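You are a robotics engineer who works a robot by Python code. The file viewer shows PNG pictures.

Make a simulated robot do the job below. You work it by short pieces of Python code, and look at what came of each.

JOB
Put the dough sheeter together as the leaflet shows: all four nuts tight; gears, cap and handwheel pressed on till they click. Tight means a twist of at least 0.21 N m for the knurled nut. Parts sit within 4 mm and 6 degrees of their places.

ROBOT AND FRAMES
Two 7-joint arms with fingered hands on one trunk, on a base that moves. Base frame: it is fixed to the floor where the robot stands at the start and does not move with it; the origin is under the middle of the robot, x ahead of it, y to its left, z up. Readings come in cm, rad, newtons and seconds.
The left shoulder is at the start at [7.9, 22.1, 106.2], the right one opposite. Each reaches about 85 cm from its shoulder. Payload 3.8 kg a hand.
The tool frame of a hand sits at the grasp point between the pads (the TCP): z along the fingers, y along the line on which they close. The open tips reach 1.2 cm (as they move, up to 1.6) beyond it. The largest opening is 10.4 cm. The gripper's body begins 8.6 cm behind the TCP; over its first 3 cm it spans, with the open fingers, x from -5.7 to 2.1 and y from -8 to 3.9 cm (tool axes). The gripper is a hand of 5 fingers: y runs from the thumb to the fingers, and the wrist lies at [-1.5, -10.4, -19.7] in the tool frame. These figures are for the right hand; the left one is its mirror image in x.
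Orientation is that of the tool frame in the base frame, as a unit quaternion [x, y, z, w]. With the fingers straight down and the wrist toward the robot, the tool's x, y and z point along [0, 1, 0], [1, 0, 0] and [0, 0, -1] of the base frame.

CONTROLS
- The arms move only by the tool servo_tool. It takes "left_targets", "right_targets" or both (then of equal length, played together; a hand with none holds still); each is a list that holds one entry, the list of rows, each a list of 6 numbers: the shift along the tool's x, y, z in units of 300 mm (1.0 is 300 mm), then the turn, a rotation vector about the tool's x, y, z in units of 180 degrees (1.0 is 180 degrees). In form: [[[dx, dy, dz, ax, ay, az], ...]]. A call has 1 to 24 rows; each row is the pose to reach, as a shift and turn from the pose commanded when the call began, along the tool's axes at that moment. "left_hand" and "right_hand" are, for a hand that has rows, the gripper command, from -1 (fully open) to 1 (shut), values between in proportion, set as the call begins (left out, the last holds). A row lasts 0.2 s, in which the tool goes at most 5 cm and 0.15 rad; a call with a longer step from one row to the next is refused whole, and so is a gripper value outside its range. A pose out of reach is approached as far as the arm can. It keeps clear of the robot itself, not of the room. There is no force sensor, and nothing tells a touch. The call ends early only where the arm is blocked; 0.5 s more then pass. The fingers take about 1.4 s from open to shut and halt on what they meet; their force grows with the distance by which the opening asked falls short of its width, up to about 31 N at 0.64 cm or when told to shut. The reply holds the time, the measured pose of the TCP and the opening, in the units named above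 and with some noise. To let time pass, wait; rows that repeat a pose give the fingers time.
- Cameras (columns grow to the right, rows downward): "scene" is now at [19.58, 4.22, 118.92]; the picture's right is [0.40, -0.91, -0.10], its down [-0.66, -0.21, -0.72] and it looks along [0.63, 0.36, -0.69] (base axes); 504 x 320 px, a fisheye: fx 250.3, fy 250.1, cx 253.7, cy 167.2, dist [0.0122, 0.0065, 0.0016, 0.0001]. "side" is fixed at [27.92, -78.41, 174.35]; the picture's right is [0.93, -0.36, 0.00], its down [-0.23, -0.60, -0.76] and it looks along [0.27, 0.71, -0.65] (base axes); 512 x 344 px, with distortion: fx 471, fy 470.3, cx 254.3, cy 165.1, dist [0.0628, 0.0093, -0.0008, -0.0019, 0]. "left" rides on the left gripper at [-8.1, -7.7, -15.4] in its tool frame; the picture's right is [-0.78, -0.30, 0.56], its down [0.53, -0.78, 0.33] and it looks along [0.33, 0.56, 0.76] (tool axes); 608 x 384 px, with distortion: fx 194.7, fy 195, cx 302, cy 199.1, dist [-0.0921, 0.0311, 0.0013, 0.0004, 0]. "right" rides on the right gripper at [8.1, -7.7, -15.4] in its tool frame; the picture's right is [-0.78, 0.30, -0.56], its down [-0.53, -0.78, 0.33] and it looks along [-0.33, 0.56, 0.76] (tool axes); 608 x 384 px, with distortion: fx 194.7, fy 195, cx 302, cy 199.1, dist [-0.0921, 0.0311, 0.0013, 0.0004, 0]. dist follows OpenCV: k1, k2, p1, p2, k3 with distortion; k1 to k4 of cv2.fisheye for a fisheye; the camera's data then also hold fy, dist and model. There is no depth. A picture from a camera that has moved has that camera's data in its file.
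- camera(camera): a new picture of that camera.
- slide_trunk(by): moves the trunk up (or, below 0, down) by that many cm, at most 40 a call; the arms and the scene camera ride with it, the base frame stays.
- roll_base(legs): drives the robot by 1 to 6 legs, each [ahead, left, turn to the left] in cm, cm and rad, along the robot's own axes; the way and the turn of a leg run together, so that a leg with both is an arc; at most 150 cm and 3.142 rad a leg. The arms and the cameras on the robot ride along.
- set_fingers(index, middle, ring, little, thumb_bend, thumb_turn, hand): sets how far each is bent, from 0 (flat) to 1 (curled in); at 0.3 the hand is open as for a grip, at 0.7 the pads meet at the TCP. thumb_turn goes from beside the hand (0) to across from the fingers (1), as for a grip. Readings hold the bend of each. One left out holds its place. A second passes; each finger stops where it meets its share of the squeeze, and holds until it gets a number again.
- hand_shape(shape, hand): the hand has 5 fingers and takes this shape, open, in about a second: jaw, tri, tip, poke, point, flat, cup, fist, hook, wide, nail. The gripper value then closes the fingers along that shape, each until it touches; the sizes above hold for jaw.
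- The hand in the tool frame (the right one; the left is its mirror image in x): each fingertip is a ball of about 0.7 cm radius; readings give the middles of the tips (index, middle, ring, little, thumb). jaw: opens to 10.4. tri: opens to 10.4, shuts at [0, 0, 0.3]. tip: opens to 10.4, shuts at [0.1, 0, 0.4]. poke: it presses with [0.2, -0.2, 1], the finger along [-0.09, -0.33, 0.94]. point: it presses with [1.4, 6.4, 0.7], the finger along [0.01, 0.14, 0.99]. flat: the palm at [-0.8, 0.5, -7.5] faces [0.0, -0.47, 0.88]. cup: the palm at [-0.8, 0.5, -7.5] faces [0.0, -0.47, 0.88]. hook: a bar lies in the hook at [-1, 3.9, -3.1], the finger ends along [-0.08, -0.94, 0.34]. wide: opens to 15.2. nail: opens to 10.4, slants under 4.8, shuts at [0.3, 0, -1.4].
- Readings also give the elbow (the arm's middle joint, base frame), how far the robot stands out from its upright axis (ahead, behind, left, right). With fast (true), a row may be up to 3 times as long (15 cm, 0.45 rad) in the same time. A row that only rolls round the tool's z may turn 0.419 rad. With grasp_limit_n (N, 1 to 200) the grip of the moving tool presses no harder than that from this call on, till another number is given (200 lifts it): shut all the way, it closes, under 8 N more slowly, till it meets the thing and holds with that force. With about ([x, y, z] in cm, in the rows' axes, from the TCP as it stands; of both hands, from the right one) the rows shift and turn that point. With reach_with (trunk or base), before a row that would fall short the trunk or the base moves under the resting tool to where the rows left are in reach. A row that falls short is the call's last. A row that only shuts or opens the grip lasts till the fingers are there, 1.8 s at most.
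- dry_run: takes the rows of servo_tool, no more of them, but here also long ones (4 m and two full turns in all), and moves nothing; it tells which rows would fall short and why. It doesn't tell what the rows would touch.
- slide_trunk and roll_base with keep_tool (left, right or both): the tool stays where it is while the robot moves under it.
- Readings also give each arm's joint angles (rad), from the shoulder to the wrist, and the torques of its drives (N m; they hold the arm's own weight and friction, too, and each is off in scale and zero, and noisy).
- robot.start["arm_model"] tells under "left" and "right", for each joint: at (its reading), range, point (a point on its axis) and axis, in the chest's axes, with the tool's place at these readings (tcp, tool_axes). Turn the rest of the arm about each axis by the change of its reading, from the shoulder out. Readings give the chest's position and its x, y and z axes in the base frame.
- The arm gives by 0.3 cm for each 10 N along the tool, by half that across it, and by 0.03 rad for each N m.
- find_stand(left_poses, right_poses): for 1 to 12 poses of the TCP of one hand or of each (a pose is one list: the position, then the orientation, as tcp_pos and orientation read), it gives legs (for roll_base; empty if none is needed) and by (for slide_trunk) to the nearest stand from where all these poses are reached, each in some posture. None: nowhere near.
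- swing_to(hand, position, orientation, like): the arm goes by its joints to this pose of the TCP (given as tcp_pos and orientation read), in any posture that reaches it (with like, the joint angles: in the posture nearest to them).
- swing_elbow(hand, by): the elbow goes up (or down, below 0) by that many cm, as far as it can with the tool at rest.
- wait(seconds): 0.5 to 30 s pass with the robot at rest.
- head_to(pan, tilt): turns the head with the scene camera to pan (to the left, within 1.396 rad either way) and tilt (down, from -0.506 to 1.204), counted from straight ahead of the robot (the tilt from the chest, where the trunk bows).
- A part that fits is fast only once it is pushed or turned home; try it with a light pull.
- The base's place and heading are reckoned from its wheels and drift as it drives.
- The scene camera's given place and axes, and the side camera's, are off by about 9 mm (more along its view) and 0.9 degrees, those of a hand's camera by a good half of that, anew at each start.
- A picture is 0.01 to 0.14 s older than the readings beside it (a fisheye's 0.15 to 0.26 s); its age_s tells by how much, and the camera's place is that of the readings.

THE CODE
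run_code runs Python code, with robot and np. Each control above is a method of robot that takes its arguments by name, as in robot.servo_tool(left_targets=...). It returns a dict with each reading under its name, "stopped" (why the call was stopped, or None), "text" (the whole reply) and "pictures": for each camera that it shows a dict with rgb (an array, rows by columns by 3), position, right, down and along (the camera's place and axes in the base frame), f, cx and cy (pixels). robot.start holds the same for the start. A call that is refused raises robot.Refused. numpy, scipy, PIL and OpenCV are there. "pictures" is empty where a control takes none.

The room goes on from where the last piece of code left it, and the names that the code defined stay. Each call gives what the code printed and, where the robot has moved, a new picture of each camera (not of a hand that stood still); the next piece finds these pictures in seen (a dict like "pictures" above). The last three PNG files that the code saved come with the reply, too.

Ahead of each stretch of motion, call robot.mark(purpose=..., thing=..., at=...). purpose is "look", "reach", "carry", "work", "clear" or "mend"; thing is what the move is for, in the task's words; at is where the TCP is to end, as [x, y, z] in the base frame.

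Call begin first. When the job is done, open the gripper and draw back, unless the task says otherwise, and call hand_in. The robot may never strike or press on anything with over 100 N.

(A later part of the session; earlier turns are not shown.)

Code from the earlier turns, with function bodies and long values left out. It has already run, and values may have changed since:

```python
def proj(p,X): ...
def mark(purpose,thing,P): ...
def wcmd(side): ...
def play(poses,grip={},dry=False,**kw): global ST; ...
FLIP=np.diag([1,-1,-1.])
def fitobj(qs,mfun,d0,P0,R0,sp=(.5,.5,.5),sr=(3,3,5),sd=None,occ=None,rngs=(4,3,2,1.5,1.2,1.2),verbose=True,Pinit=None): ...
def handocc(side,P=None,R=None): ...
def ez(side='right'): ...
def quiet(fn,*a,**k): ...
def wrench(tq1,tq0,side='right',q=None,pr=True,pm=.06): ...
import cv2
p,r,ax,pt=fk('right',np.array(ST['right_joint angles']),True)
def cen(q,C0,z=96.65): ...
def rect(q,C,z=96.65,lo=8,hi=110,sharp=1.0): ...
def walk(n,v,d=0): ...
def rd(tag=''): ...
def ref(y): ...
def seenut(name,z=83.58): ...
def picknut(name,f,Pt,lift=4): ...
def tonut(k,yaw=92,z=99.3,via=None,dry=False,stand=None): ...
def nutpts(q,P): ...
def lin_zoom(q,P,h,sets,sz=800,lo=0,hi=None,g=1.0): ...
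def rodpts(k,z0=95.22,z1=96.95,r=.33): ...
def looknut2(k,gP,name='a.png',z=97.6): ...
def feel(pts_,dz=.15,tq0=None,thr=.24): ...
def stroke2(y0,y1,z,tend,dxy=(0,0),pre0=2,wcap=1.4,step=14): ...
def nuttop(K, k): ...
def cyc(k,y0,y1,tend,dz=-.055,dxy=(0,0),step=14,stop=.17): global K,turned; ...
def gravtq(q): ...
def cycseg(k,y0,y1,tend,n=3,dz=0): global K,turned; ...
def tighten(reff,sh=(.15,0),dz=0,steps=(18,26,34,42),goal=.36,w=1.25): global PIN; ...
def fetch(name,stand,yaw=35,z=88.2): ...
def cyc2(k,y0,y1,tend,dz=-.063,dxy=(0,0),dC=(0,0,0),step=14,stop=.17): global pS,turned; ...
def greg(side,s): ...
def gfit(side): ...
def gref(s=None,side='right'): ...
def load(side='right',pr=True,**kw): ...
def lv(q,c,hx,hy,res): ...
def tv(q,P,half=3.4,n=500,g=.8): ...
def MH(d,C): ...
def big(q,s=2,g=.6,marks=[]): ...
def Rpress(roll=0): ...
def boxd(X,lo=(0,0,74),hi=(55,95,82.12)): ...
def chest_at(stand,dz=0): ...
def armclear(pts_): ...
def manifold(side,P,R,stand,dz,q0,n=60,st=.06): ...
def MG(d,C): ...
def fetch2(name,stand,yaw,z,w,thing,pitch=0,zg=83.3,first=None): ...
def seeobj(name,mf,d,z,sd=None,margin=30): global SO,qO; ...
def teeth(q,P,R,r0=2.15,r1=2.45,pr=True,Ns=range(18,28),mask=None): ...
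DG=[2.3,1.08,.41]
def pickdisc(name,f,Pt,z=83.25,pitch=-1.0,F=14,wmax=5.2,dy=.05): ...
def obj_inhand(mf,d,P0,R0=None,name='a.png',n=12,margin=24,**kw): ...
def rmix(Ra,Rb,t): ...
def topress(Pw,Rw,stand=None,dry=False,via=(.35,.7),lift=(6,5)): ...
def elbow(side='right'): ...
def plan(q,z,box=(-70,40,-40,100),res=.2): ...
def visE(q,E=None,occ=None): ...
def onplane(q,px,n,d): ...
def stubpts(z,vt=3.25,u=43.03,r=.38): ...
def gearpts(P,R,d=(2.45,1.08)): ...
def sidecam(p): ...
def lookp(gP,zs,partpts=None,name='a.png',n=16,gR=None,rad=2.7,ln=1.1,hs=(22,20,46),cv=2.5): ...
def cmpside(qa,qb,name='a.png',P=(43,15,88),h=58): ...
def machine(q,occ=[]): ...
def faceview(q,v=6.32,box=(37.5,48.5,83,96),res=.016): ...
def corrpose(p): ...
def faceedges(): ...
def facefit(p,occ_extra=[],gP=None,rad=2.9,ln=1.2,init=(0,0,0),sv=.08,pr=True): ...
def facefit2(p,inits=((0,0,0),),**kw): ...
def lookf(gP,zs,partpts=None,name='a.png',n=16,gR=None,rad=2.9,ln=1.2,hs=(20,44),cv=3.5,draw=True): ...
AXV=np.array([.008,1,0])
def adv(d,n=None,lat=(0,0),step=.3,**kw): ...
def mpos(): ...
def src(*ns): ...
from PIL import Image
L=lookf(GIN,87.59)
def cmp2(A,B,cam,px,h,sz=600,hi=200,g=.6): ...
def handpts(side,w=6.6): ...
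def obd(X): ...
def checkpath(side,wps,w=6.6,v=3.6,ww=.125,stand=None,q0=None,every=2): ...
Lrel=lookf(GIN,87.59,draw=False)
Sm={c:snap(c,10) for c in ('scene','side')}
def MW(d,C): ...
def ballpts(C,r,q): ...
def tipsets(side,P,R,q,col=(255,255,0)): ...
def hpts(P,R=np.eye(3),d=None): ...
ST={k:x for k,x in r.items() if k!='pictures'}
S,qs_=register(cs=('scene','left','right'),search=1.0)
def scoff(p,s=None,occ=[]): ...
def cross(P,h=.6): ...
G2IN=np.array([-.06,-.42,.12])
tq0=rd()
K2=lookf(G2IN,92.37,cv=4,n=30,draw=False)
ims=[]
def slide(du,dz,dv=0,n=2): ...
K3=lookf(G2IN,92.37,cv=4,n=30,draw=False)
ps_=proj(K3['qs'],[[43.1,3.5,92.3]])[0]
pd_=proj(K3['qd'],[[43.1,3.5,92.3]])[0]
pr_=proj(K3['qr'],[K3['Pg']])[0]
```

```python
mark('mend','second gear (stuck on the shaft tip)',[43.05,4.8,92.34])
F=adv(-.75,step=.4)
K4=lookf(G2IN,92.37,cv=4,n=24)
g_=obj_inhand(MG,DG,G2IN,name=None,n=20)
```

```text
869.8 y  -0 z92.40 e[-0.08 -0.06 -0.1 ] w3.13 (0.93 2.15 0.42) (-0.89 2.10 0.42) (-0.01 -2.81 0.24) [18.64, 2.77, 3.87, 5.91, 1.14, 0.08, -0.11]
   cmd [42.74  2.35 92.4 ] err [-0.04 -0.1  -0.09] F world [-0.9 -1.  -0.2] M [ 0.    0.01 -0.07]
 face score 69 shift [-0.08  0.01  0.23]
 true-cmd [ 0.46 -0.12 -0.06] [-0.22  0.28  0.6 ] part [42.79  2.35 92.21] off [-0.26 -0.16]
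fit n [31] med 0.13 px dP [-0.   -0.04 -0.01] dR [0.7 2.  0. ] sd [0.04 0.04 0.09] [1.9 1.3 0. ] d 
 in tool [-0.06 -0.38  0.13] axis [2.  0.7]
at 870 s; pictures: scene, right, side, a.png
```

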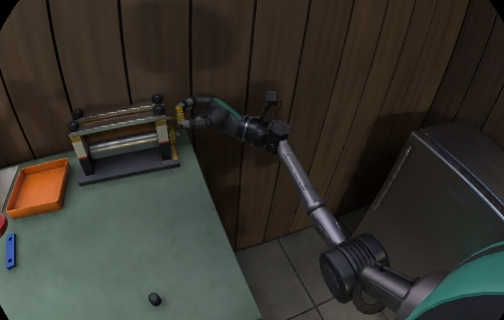

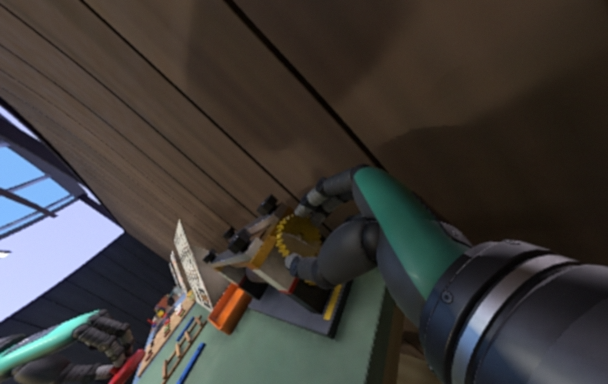

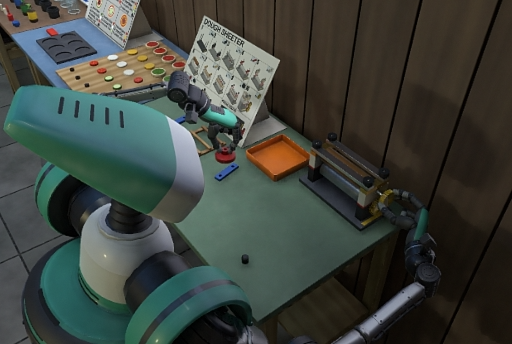

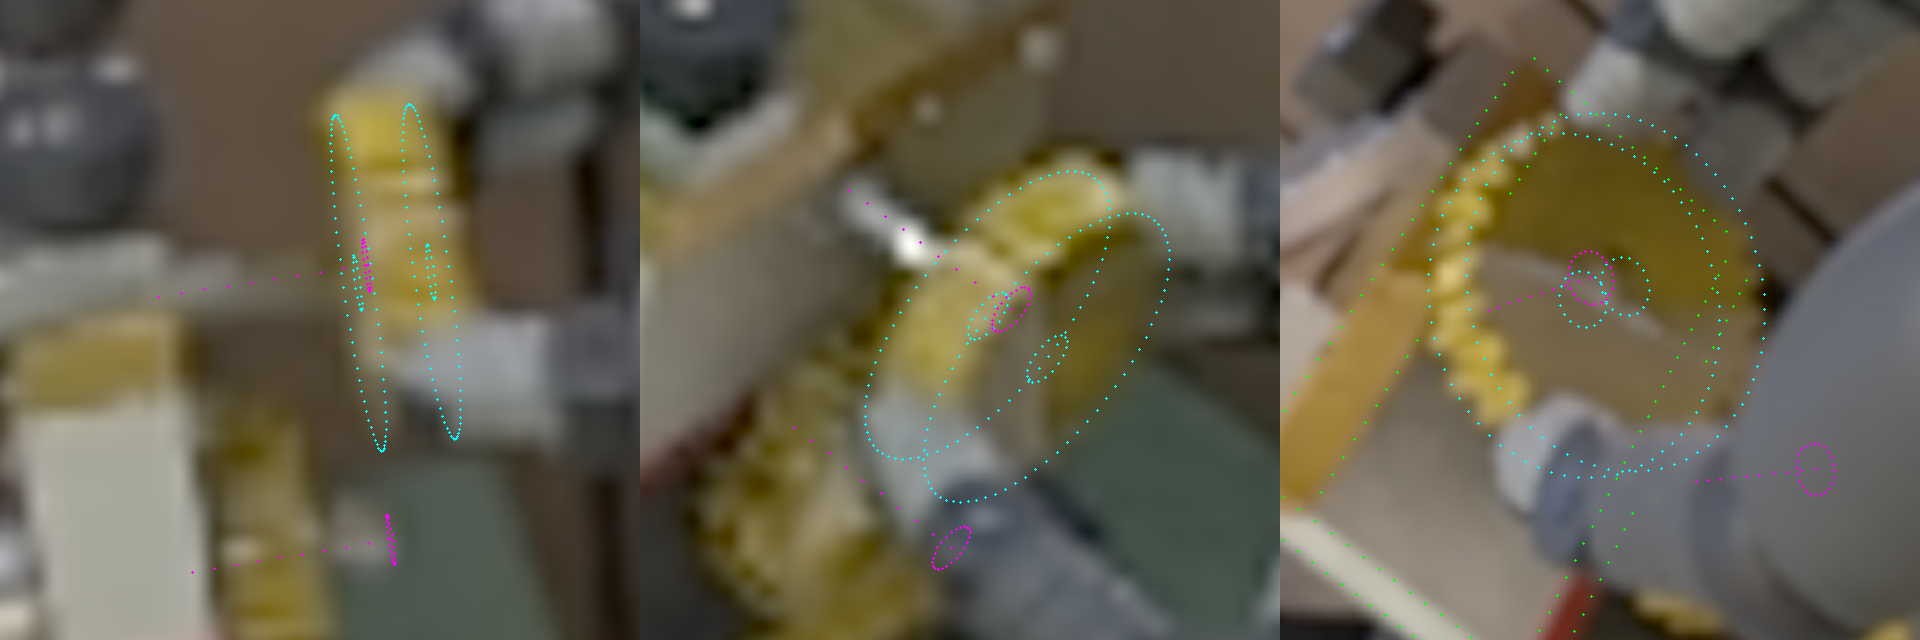

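```python
tq0=np.array(ST['right_joint torques'])
def force():
    x=wrench(np.array(ST['right_joint torques']),tq0,pr=False); F=wcmd('right')[1]@x[:3]; print('   t %.1f cmd'%ST['t'],wcmd('right')[0].round(2),'err',ez().round(2),'F',F.round(1)); return F
def wiggle(C,r0,r1,a0=0,n=8,turns=1,pre=[]):
    R0=wcmd('right')[1]; C=np.array(C,float); ps=[(np.array(p,float),R0) for p in pre]
    for i in range(1,n+1):
        a=np.radians(a0)+2*np.pi*turns*i/n; r=r0+(r1-r0)*i/n; ps.append((C+[r*np.cos(a),0,r*np.sin(a)],R0))
    quiet(play,{'right':ps}); return force()
C=np.array([42.81,2.8,92.45])
quiet(play,{'right':[(np.array([42.85,2.5,92.445]),wcmd('right')[1]),(C+[.03,0,0],wcmd('right')[1])]}); F=force()
if F[1]>1.8:
    for r0,r1 in ((.08,.16),(.16,.24),(.24,.32)):
        F=wiggle(C,r0,r1)
        if F[1]<1.5: break
K=lookf(G2IN,92.37,cv=4,n=16)
```

```text
t 870.6 cmd [42.84  2.8  92.45] err [ 0.01 -0.29  0.09] F [0.1 3.  0.2]
   t 872.5 cmd [42.97  2.8  92.45] err [-0.02 -0.21  0.  ] F [0.7 2.5 0.7]
   t 874.5 cmd [43.05  2.8  92.45] err [-0.08 -0.24 -0.04] F [0.  1.2 0.1]
 face score 71 shift [-0.04  0.    0.14]
 true-cmd [ 0.47 -0.19 -0.1 ] [-0.18  0.3   0.53] part [43.11  2.72 92.22] off [ 0.06 -0.15]
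at 874 s; pictures: scene, right, side, a.png
```

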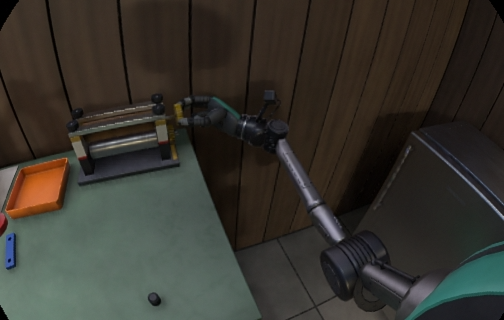

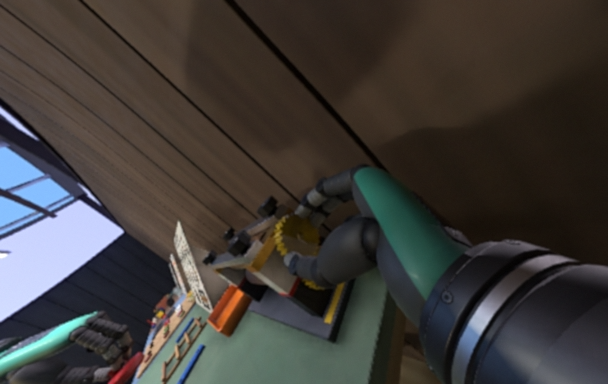

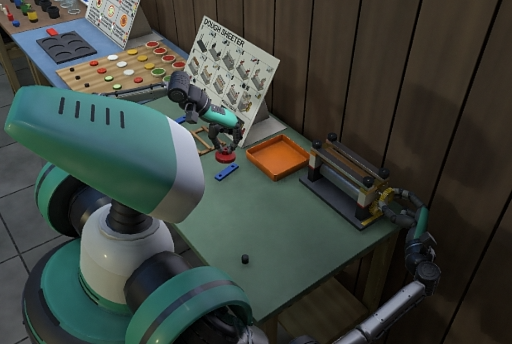

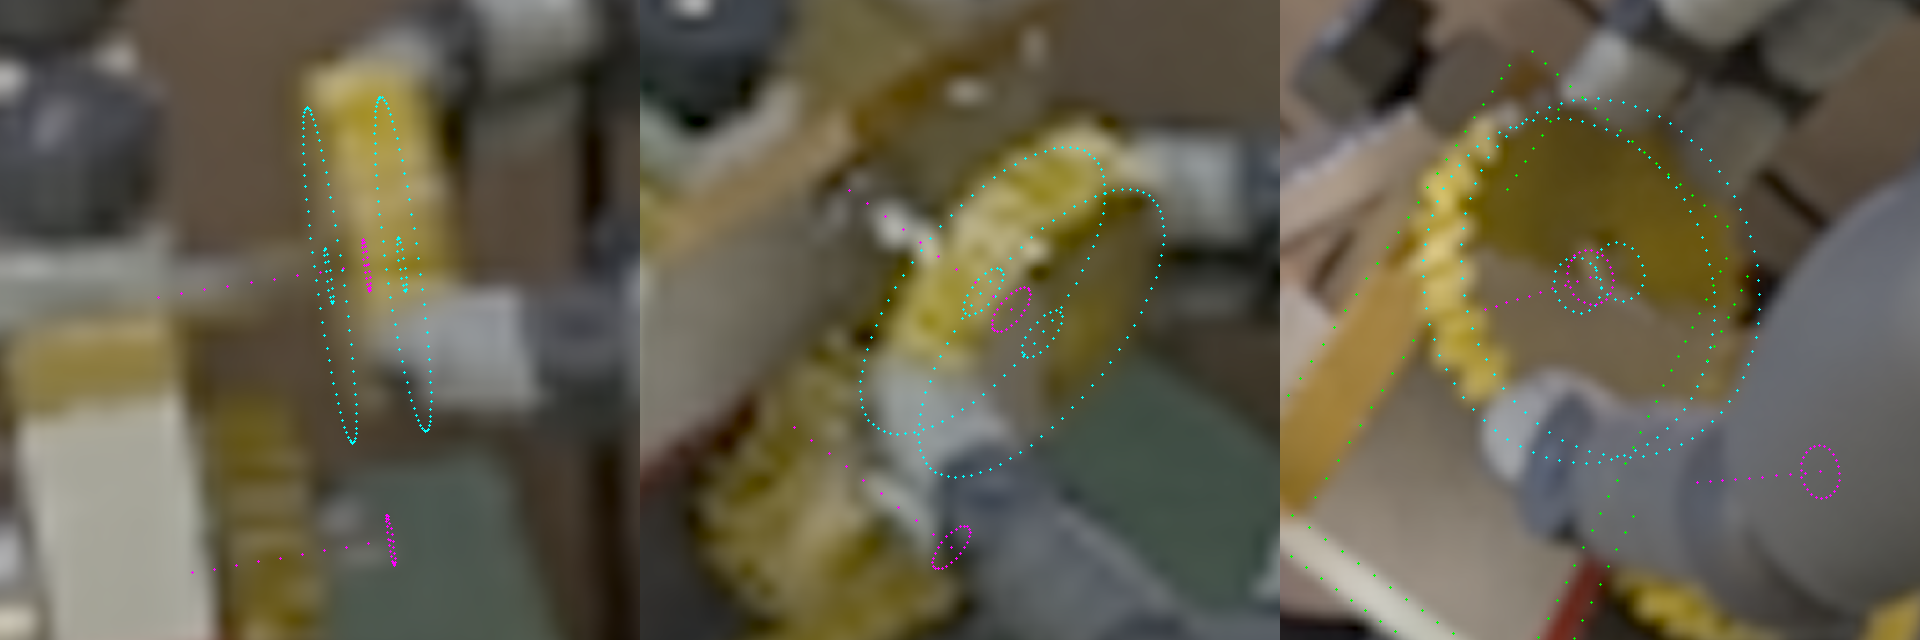

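```python
K5=lookf(G2IN,92.37,cv=4,n=30,draw=False); rd()
g_=obj_inhand(MG,DG,G2IN,name=None,n=20)
Image.fromarray(np.vstack([cmp2(K4,K5,'right',pr_,40),cmp2(K4,K5,'scene',ps_,20,g=1),cmp2(K4,K5,'side',pd_,18,g=1)])).save('a.png')
Image.fromarray(np.vstack([cmp2(K4,K5,'scene',proj(K3['qs'],[[43.1,14,90]])[0],70,g=.7),cmp2(K4,K5,'side',proj(K3['qd'],[[43.1,17,91]])[0],50)])).save('b.png')
mpos()
```

```text
face score 71 shift [-0.04 -0.    0.15]
 true-cmd [ 0.47 -0.19 -0.09] [-0.18  0.3   0.53] part [43.11  2.72 92.23] off [ 0.06 -0.14]
 874.5 y  -0 z92.45 e[-0.02 -0.09 -0.24] w3.19 (0.87 2.15 0.42) (-0.92 1.99 0.38) (0.26 -2.72 0.32) [17.82, 2.24, 3.44, 6.61, 1.08, 0.05, -0.05]
fit n [40] med 0.23 px dP [ 0.19 -0.06 -0.05] dR [-0.5  0.8 -0. ] sd [0.04 0.05 0.09] [1.6 1.4 0. ] d 
 in tool [ 0.13 -0.36  0.17] axis [ 0.8 -0.5]
   machine [42.75 17.05] -0.82
at 874 s; pictures: a.png, b.png
```

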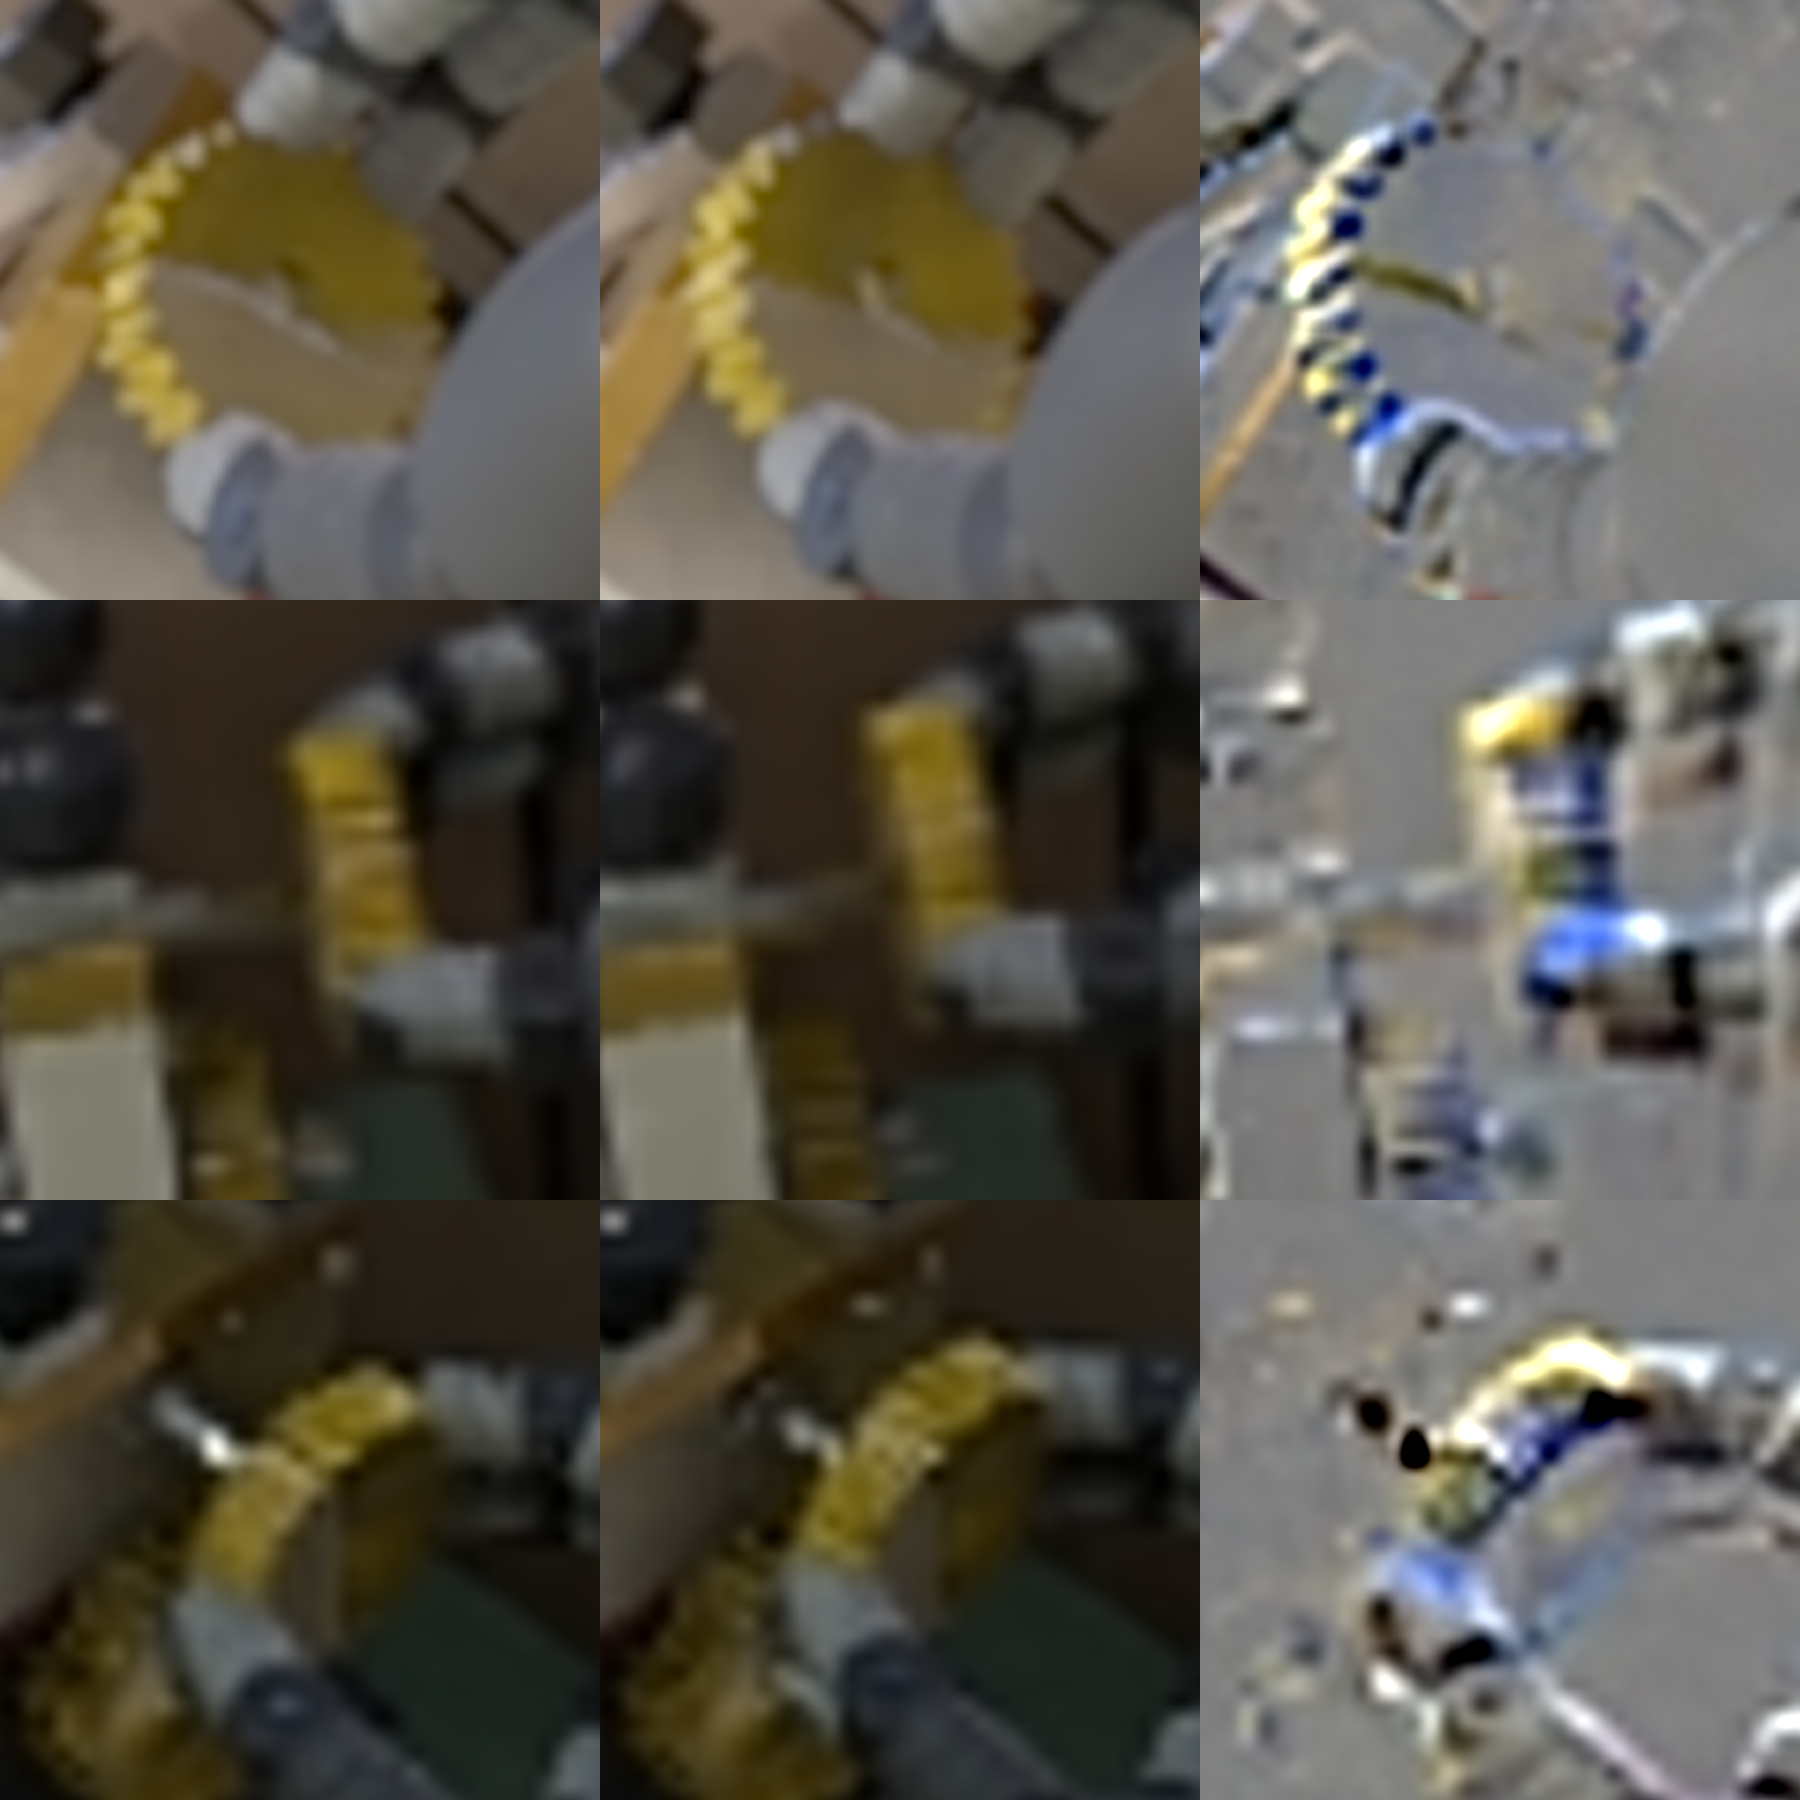

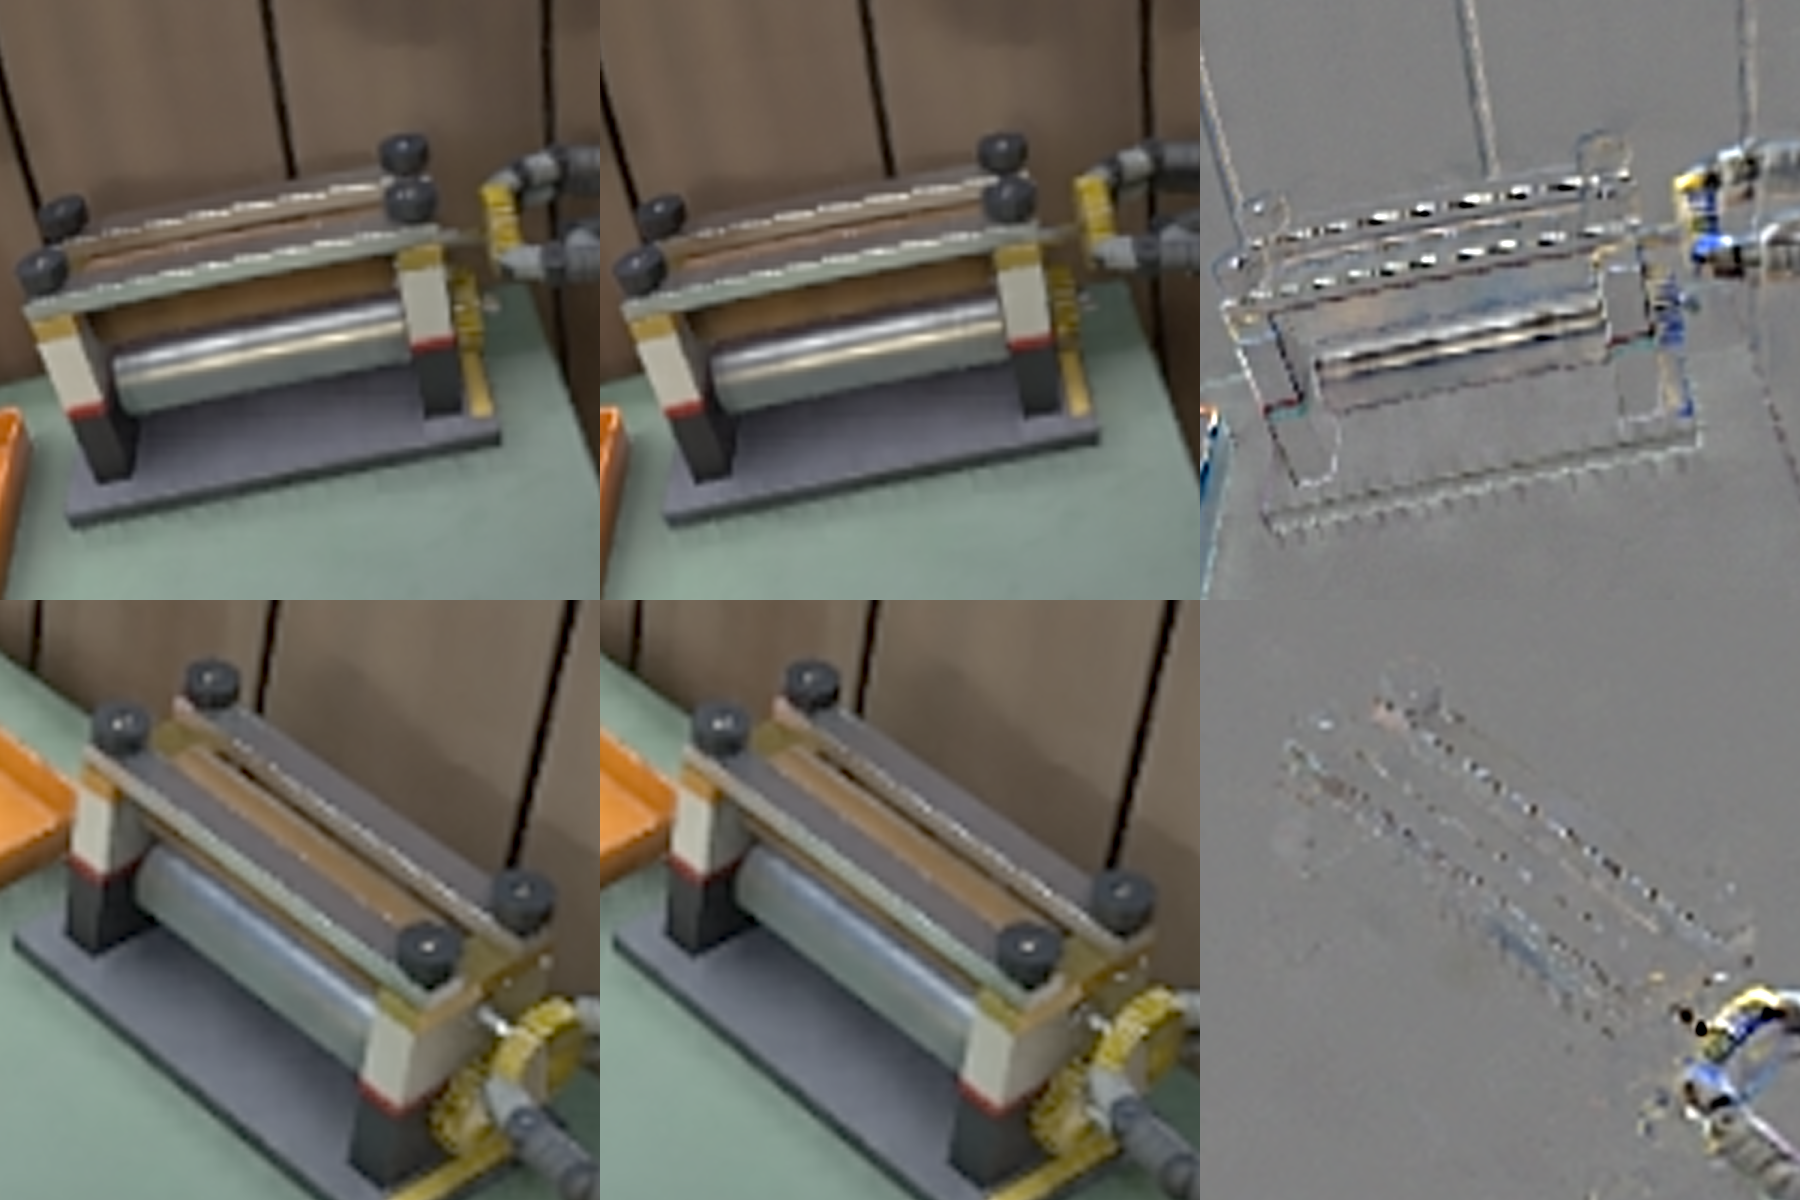

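```python
F=slide(-.06,-.03,.5,n=2)
K6=lookf(np.array([.13,-.36,.15]),92.37,cv=4,n=16)
```

```text
875.1 y  -0 z92.42 e[ 0.02 -0.04 -0.71] w3.17 (0.87 2.15 0.42) (-0.92 1.99 0.38) (0.26 -2.72 0.32) [17.92, -1.02, 1.23, 7.41, 1.03, -0.63, -0.1]
   cmd [42.99  3.3  92.42] err [-0.04 -0.71  0.01] F world [-0.2  7.3  0.3]
 face score 70 shift [-0.15  0.01  0.08]
 true-cmd [ 0.5  -0.72 -0.04] [-0.18  0.32  0.34] part [43.12  2.73 92.44] off [0.07 0.07]
at 875 s; pictures: scene, side, a.png
```

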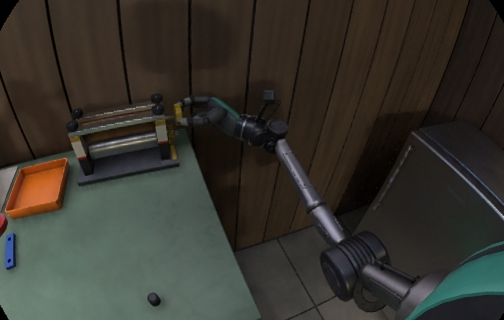

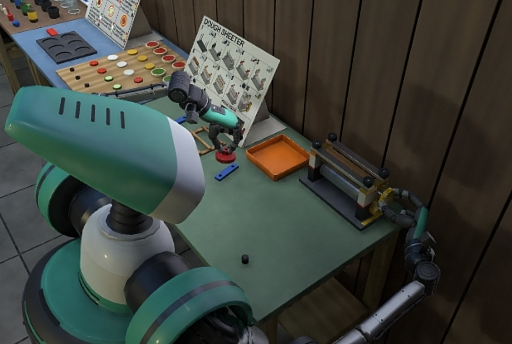

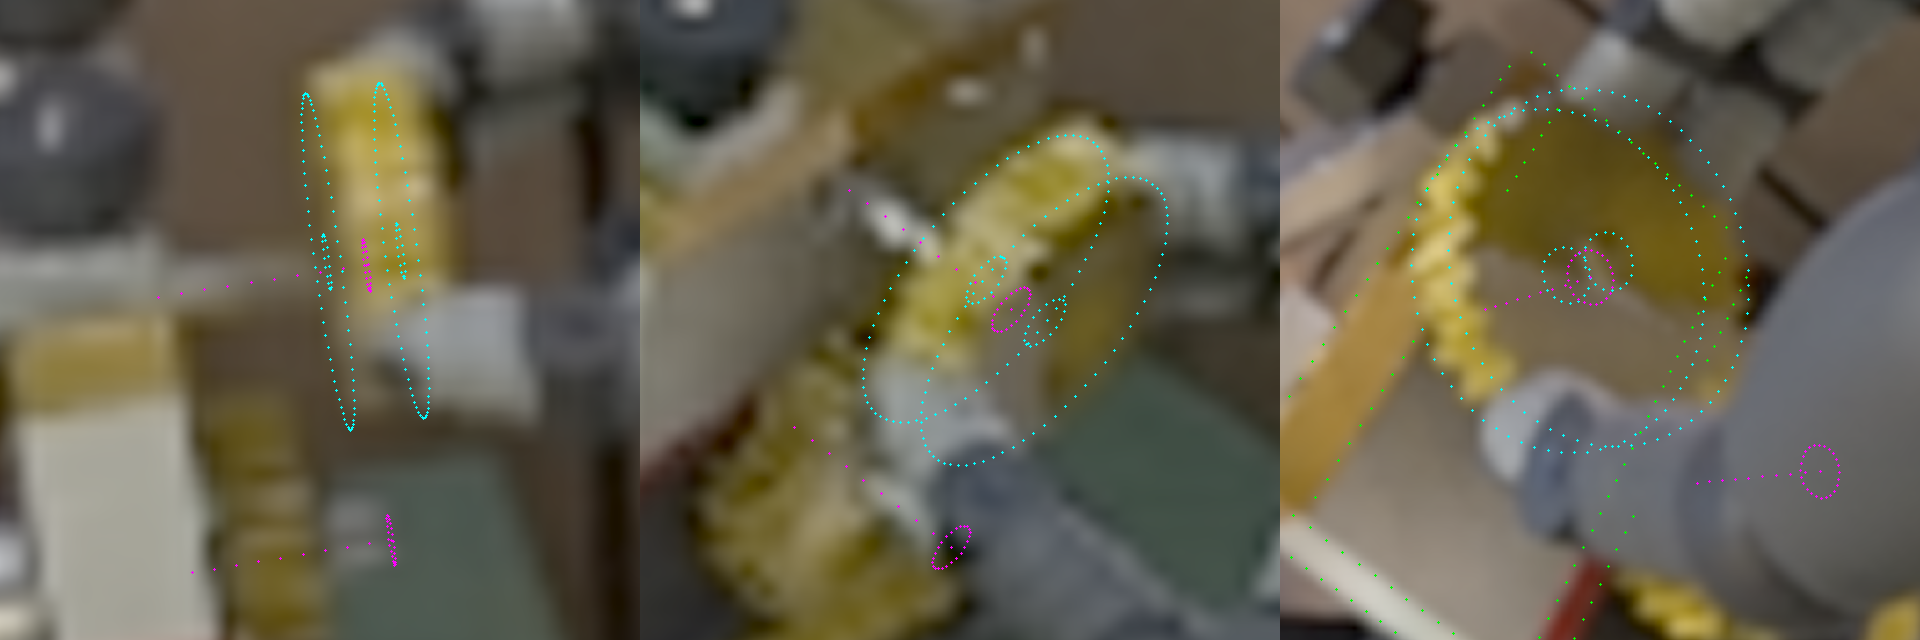

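```python
P0,R0=wcmd('right')
quiet(play,{'right':[(np.array([42.99,2.7,92.42]),R0),(np.array([42.93,2.2,92.36]),R0),(np.array([42.83,2.0,92.24]),R0)]}); force()
g_=obj_inhand(MG,DG,G2IN,name=None,n=24); G2N=np.r_[g_['P'][:2],.13]
K7=lookf(G2N,92.33,cv=3.5,n=40)
```

```text
t 876.1 cmd [42.83  2.   92.24] err [ 0.08 -0.24  0.07] F [-1.3 -1.2 -0.4]
fit n [34] med 0.16 px dP [ 0.15 -0.1  -0.02] dR [ 1.4 -1.  -0. ] sd [0.04 0.05 0.09] [1.9 1.4 0. ] d 
 in tool [ 0.09 -0.32  0.14] axis [-1.   1.4]
 face score 71 shift [-0.08  0.    0.19]
 true-cmd [ 0.5  -0.22  0.05] [-0.25  0.26  0.62] part [42.99  1.91 92.33] off [-0.06 -0.  ]
at 876 s; pictures: scene, right, side, a.png
```

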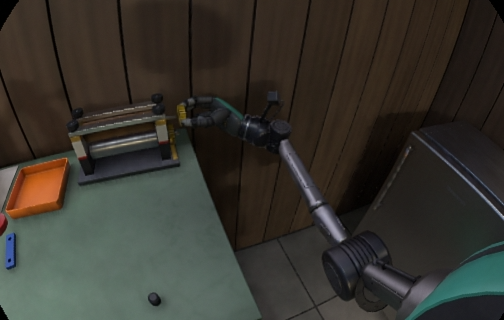

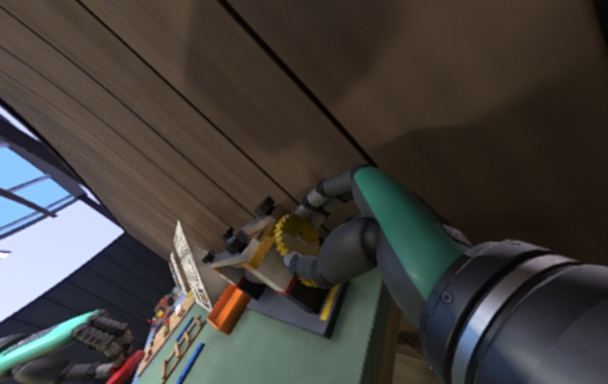

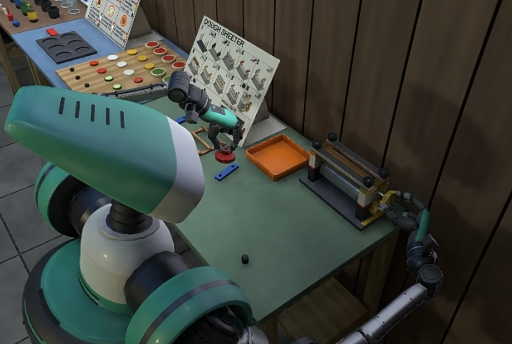

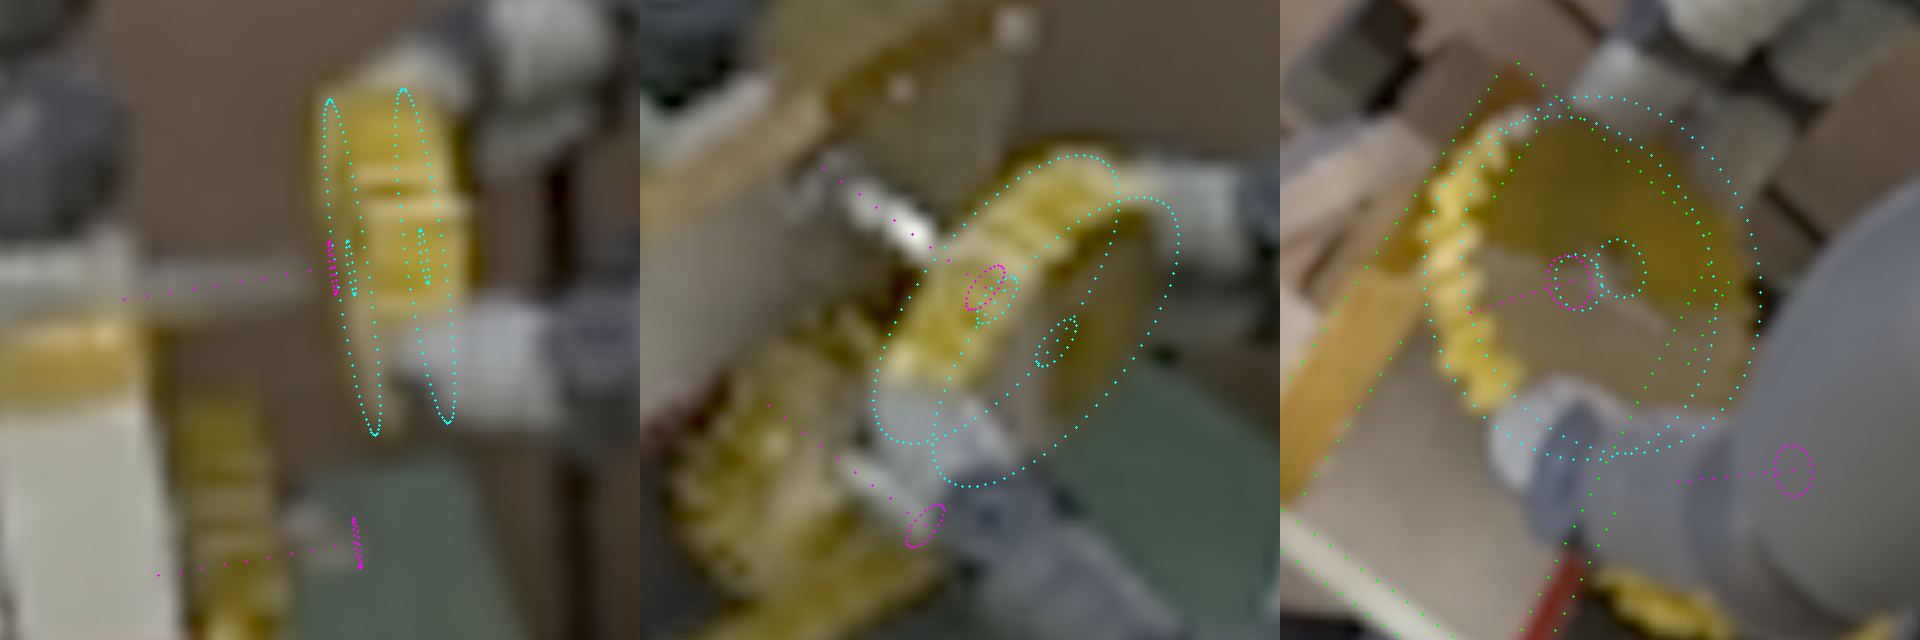

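```python
def axview(q,zs=92.34,us=43.03,v0=.5,v1=8,h=3.4,res=.008,hi=190,g=.8,vc=3.3):
    c=np.array([us,vc,zs]); d=c-q['position']; d[1]=0; d/=np.linalg.norm(d); e=np.array([-d[2],0,d[0]])
    V,E=np.meshgrid(np.arange(v1,v0,-res),np.arange(h,-h,-res)); X=np.c_[us+E.ravel()*e[0]-(V.ravel()-vc)*.008,V.ravel(),zs+E.ravel()*e[2]]
    px=proj(q,X); im=cv2.remap(q['f32'].astype(np.float32),px[:,0].reshape(V.shape).astype(np.float32),px[:,1].reshape(V.shape).astype(np.float32),cv2.INTER_CUBIC)
    out=(np.clip(im/hi,0,1)**g*255).astype(np.uint8).copy()
    for v in np.arange(np.ceil(v0*2)/2,v1,.5):
        for e_ in (-2.5,-.38,0,.38,2.5): cv2.circle(out,(int((v1-v)/res),int((h-e_)/res)),3 if v==round(v) and e_==0 else 1,(0,255,255),-1)
    return out,im,V[0],E[:,0],e
A,im,Vv,Ee,e=axview(K7['qs']); B=axview(K4['qs'])[0]; print(e)
Image.fromarray(np.hstack([A,B])).save('a.png')
import matplotlib; matplotlib.use('Agg'); import matplotlib.pyplot as plt
fig,ax=plt.subplots(2,1,figsize=(12,9))
for v in (5.5,5,4.5,4.0): ax[0].plot(Ee,im[:,np.argmin(abs(Vv-v))].mean(1),label=str(v))
for v in (3.3,3.1,2.9,2.7,2.5): x=im[:,np.argmin(abs(Vv-v))]; ax[1].plot(Ee,(x[:,0]+x[:,1])/2-x[:,2],label=str(v))
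for a in ax: a.legend(); a.grid(); a.set_xticks(np.arange(-3.4,3.5,.2),minor=True); a.grid(which='minor',alpha=.3)
plt.savefig('b.png',dpi=90); plt.close()
# G1 on its shaft, as the in-hand fit sees it
fg=fitobj([L['qr']],MG,DG,L['Pg'],L['Rt']@FLIP,occ=handocc('right',L['Pt'],L['Rt'])+[(np.array([43.03,3.2,87.58]),np.array([43.03,4.4,87.58]),.6)],sp=(.2,.2,.1),sr=(2,2,.01),rngs=(3,2,1.5,1.2,1)); print('G1 on shaft',fg['P'].round(2))
```

```text
[0.487 0.    0.873]
Traceback (most recent call last):
  File "code288", line 11, in <module>
    import matplotlib; matplotlib.use('Agg'); import matplotlib.pyplot as plt
    ^^^^^^^^^^^^^^^^^
ModuleNotFoundError: No module named 'matplotlib'
at 876 s; pictures: a.png
```

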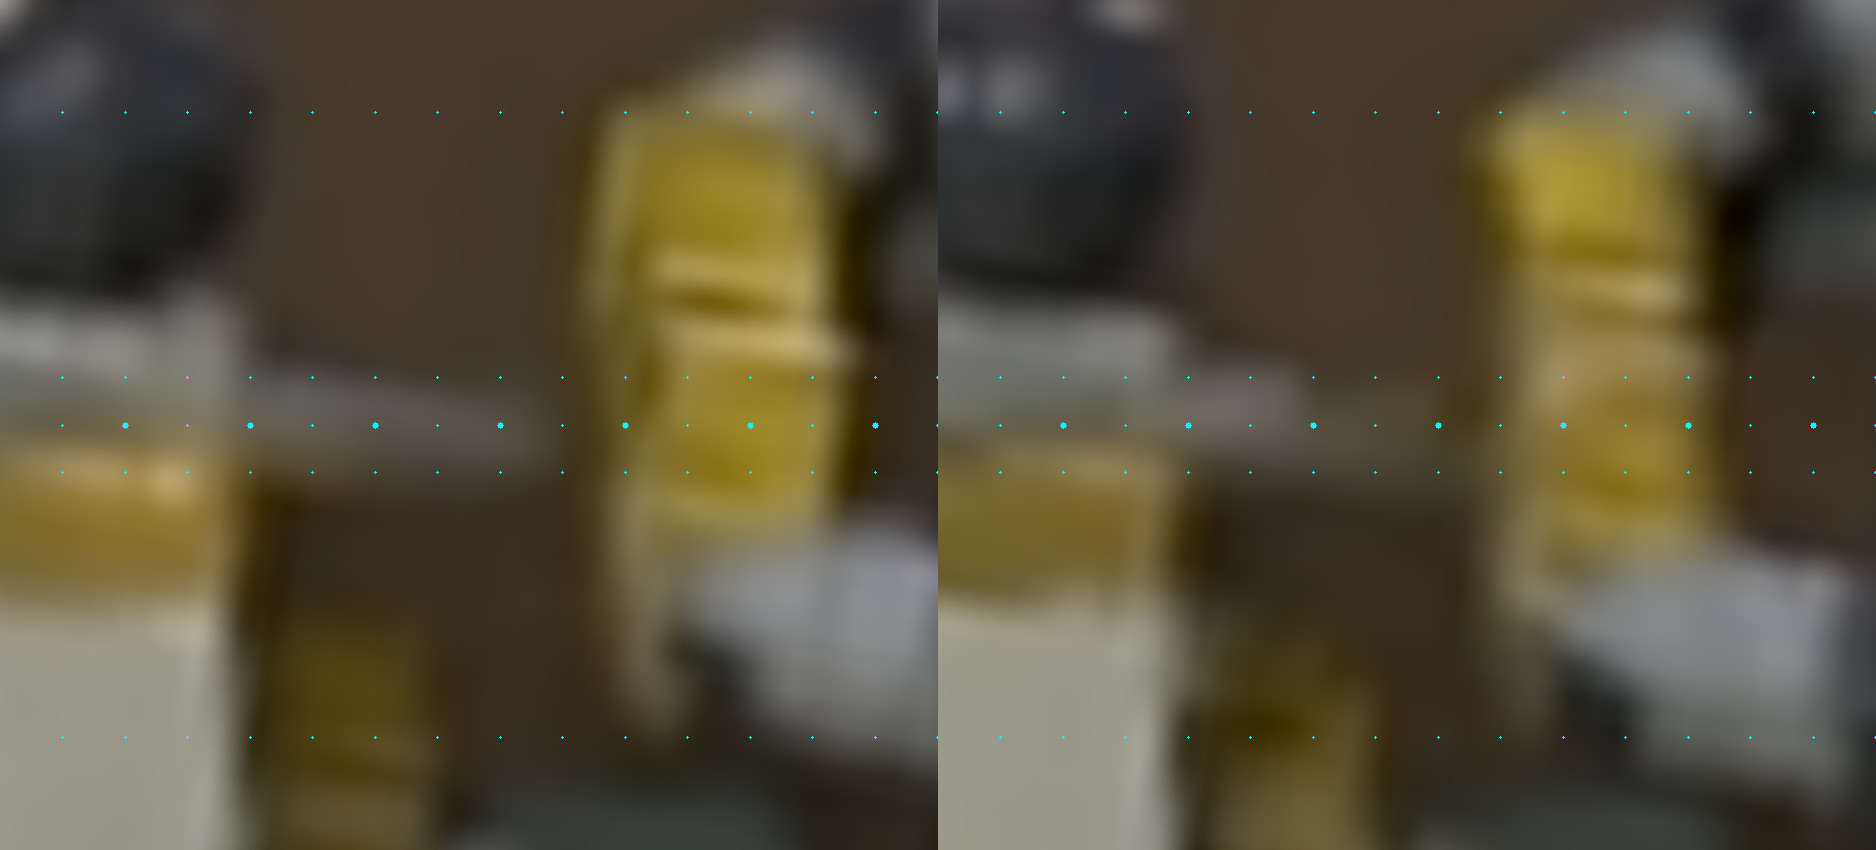

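```python
fg=fitobj([L['qr']],MG,DG,L['Pg'],L['Rt']@FLIP,occ=handocc('right',L['Pt'],L['Rt'])+[(np.array([43.03,3.2,87.58]),np.array([43.03,4.4,87.58]),.6)],sp=(.2,.2,.1),sr=(2,2,.01),rngs=(3,2,1.5,1.2,1)); print('G1 on shaft',fg['P'].round(2))
tq0=np.array(ST['right_joint torques'])
F=slide(-.03,-.04,.6,n=2)
K8=lookf(G2N,92.33,cv=3.5,n=30,draw=False); Image.fromarray(np.hstack([axview(K8['qs'])[0],axview(K8['qd'])[0]])).save('a.png')
```

```text
fit n [25] med 0.19 px dP [0.01 0.1  0.01] dR [-1.   0.5 -0. ] sd [0.04 0.05 0.09] [1.6 1.1 0. ] d 
G1 on shaft [43.03  4.37 87.62]
 877.0 y  -0 z92.20 e[-0.12 -0.03 -0.18] w3.16 (0.87 2.15 0.42) (-0.92 1.99 0.38) (0.26 -2.72 0.32) [18.02, 2.31, 4.04, 6.37, 1.07, 0.11, -0.1]
   cmd [42.8  2.6 92.2] err [-0.01 -0.18 -0.12] F world [1.4 1.6 0.4]
 face score 66 shift [-0.03  0.01  0.11]
 true-cmd [ 0.48 -0.26  0.01] [-0.19  0.24  0.49] part [42.95  2.47 92.24] off [-0.1  -0.09]
at 877 s; pictures: scene, right, side, a.png
```

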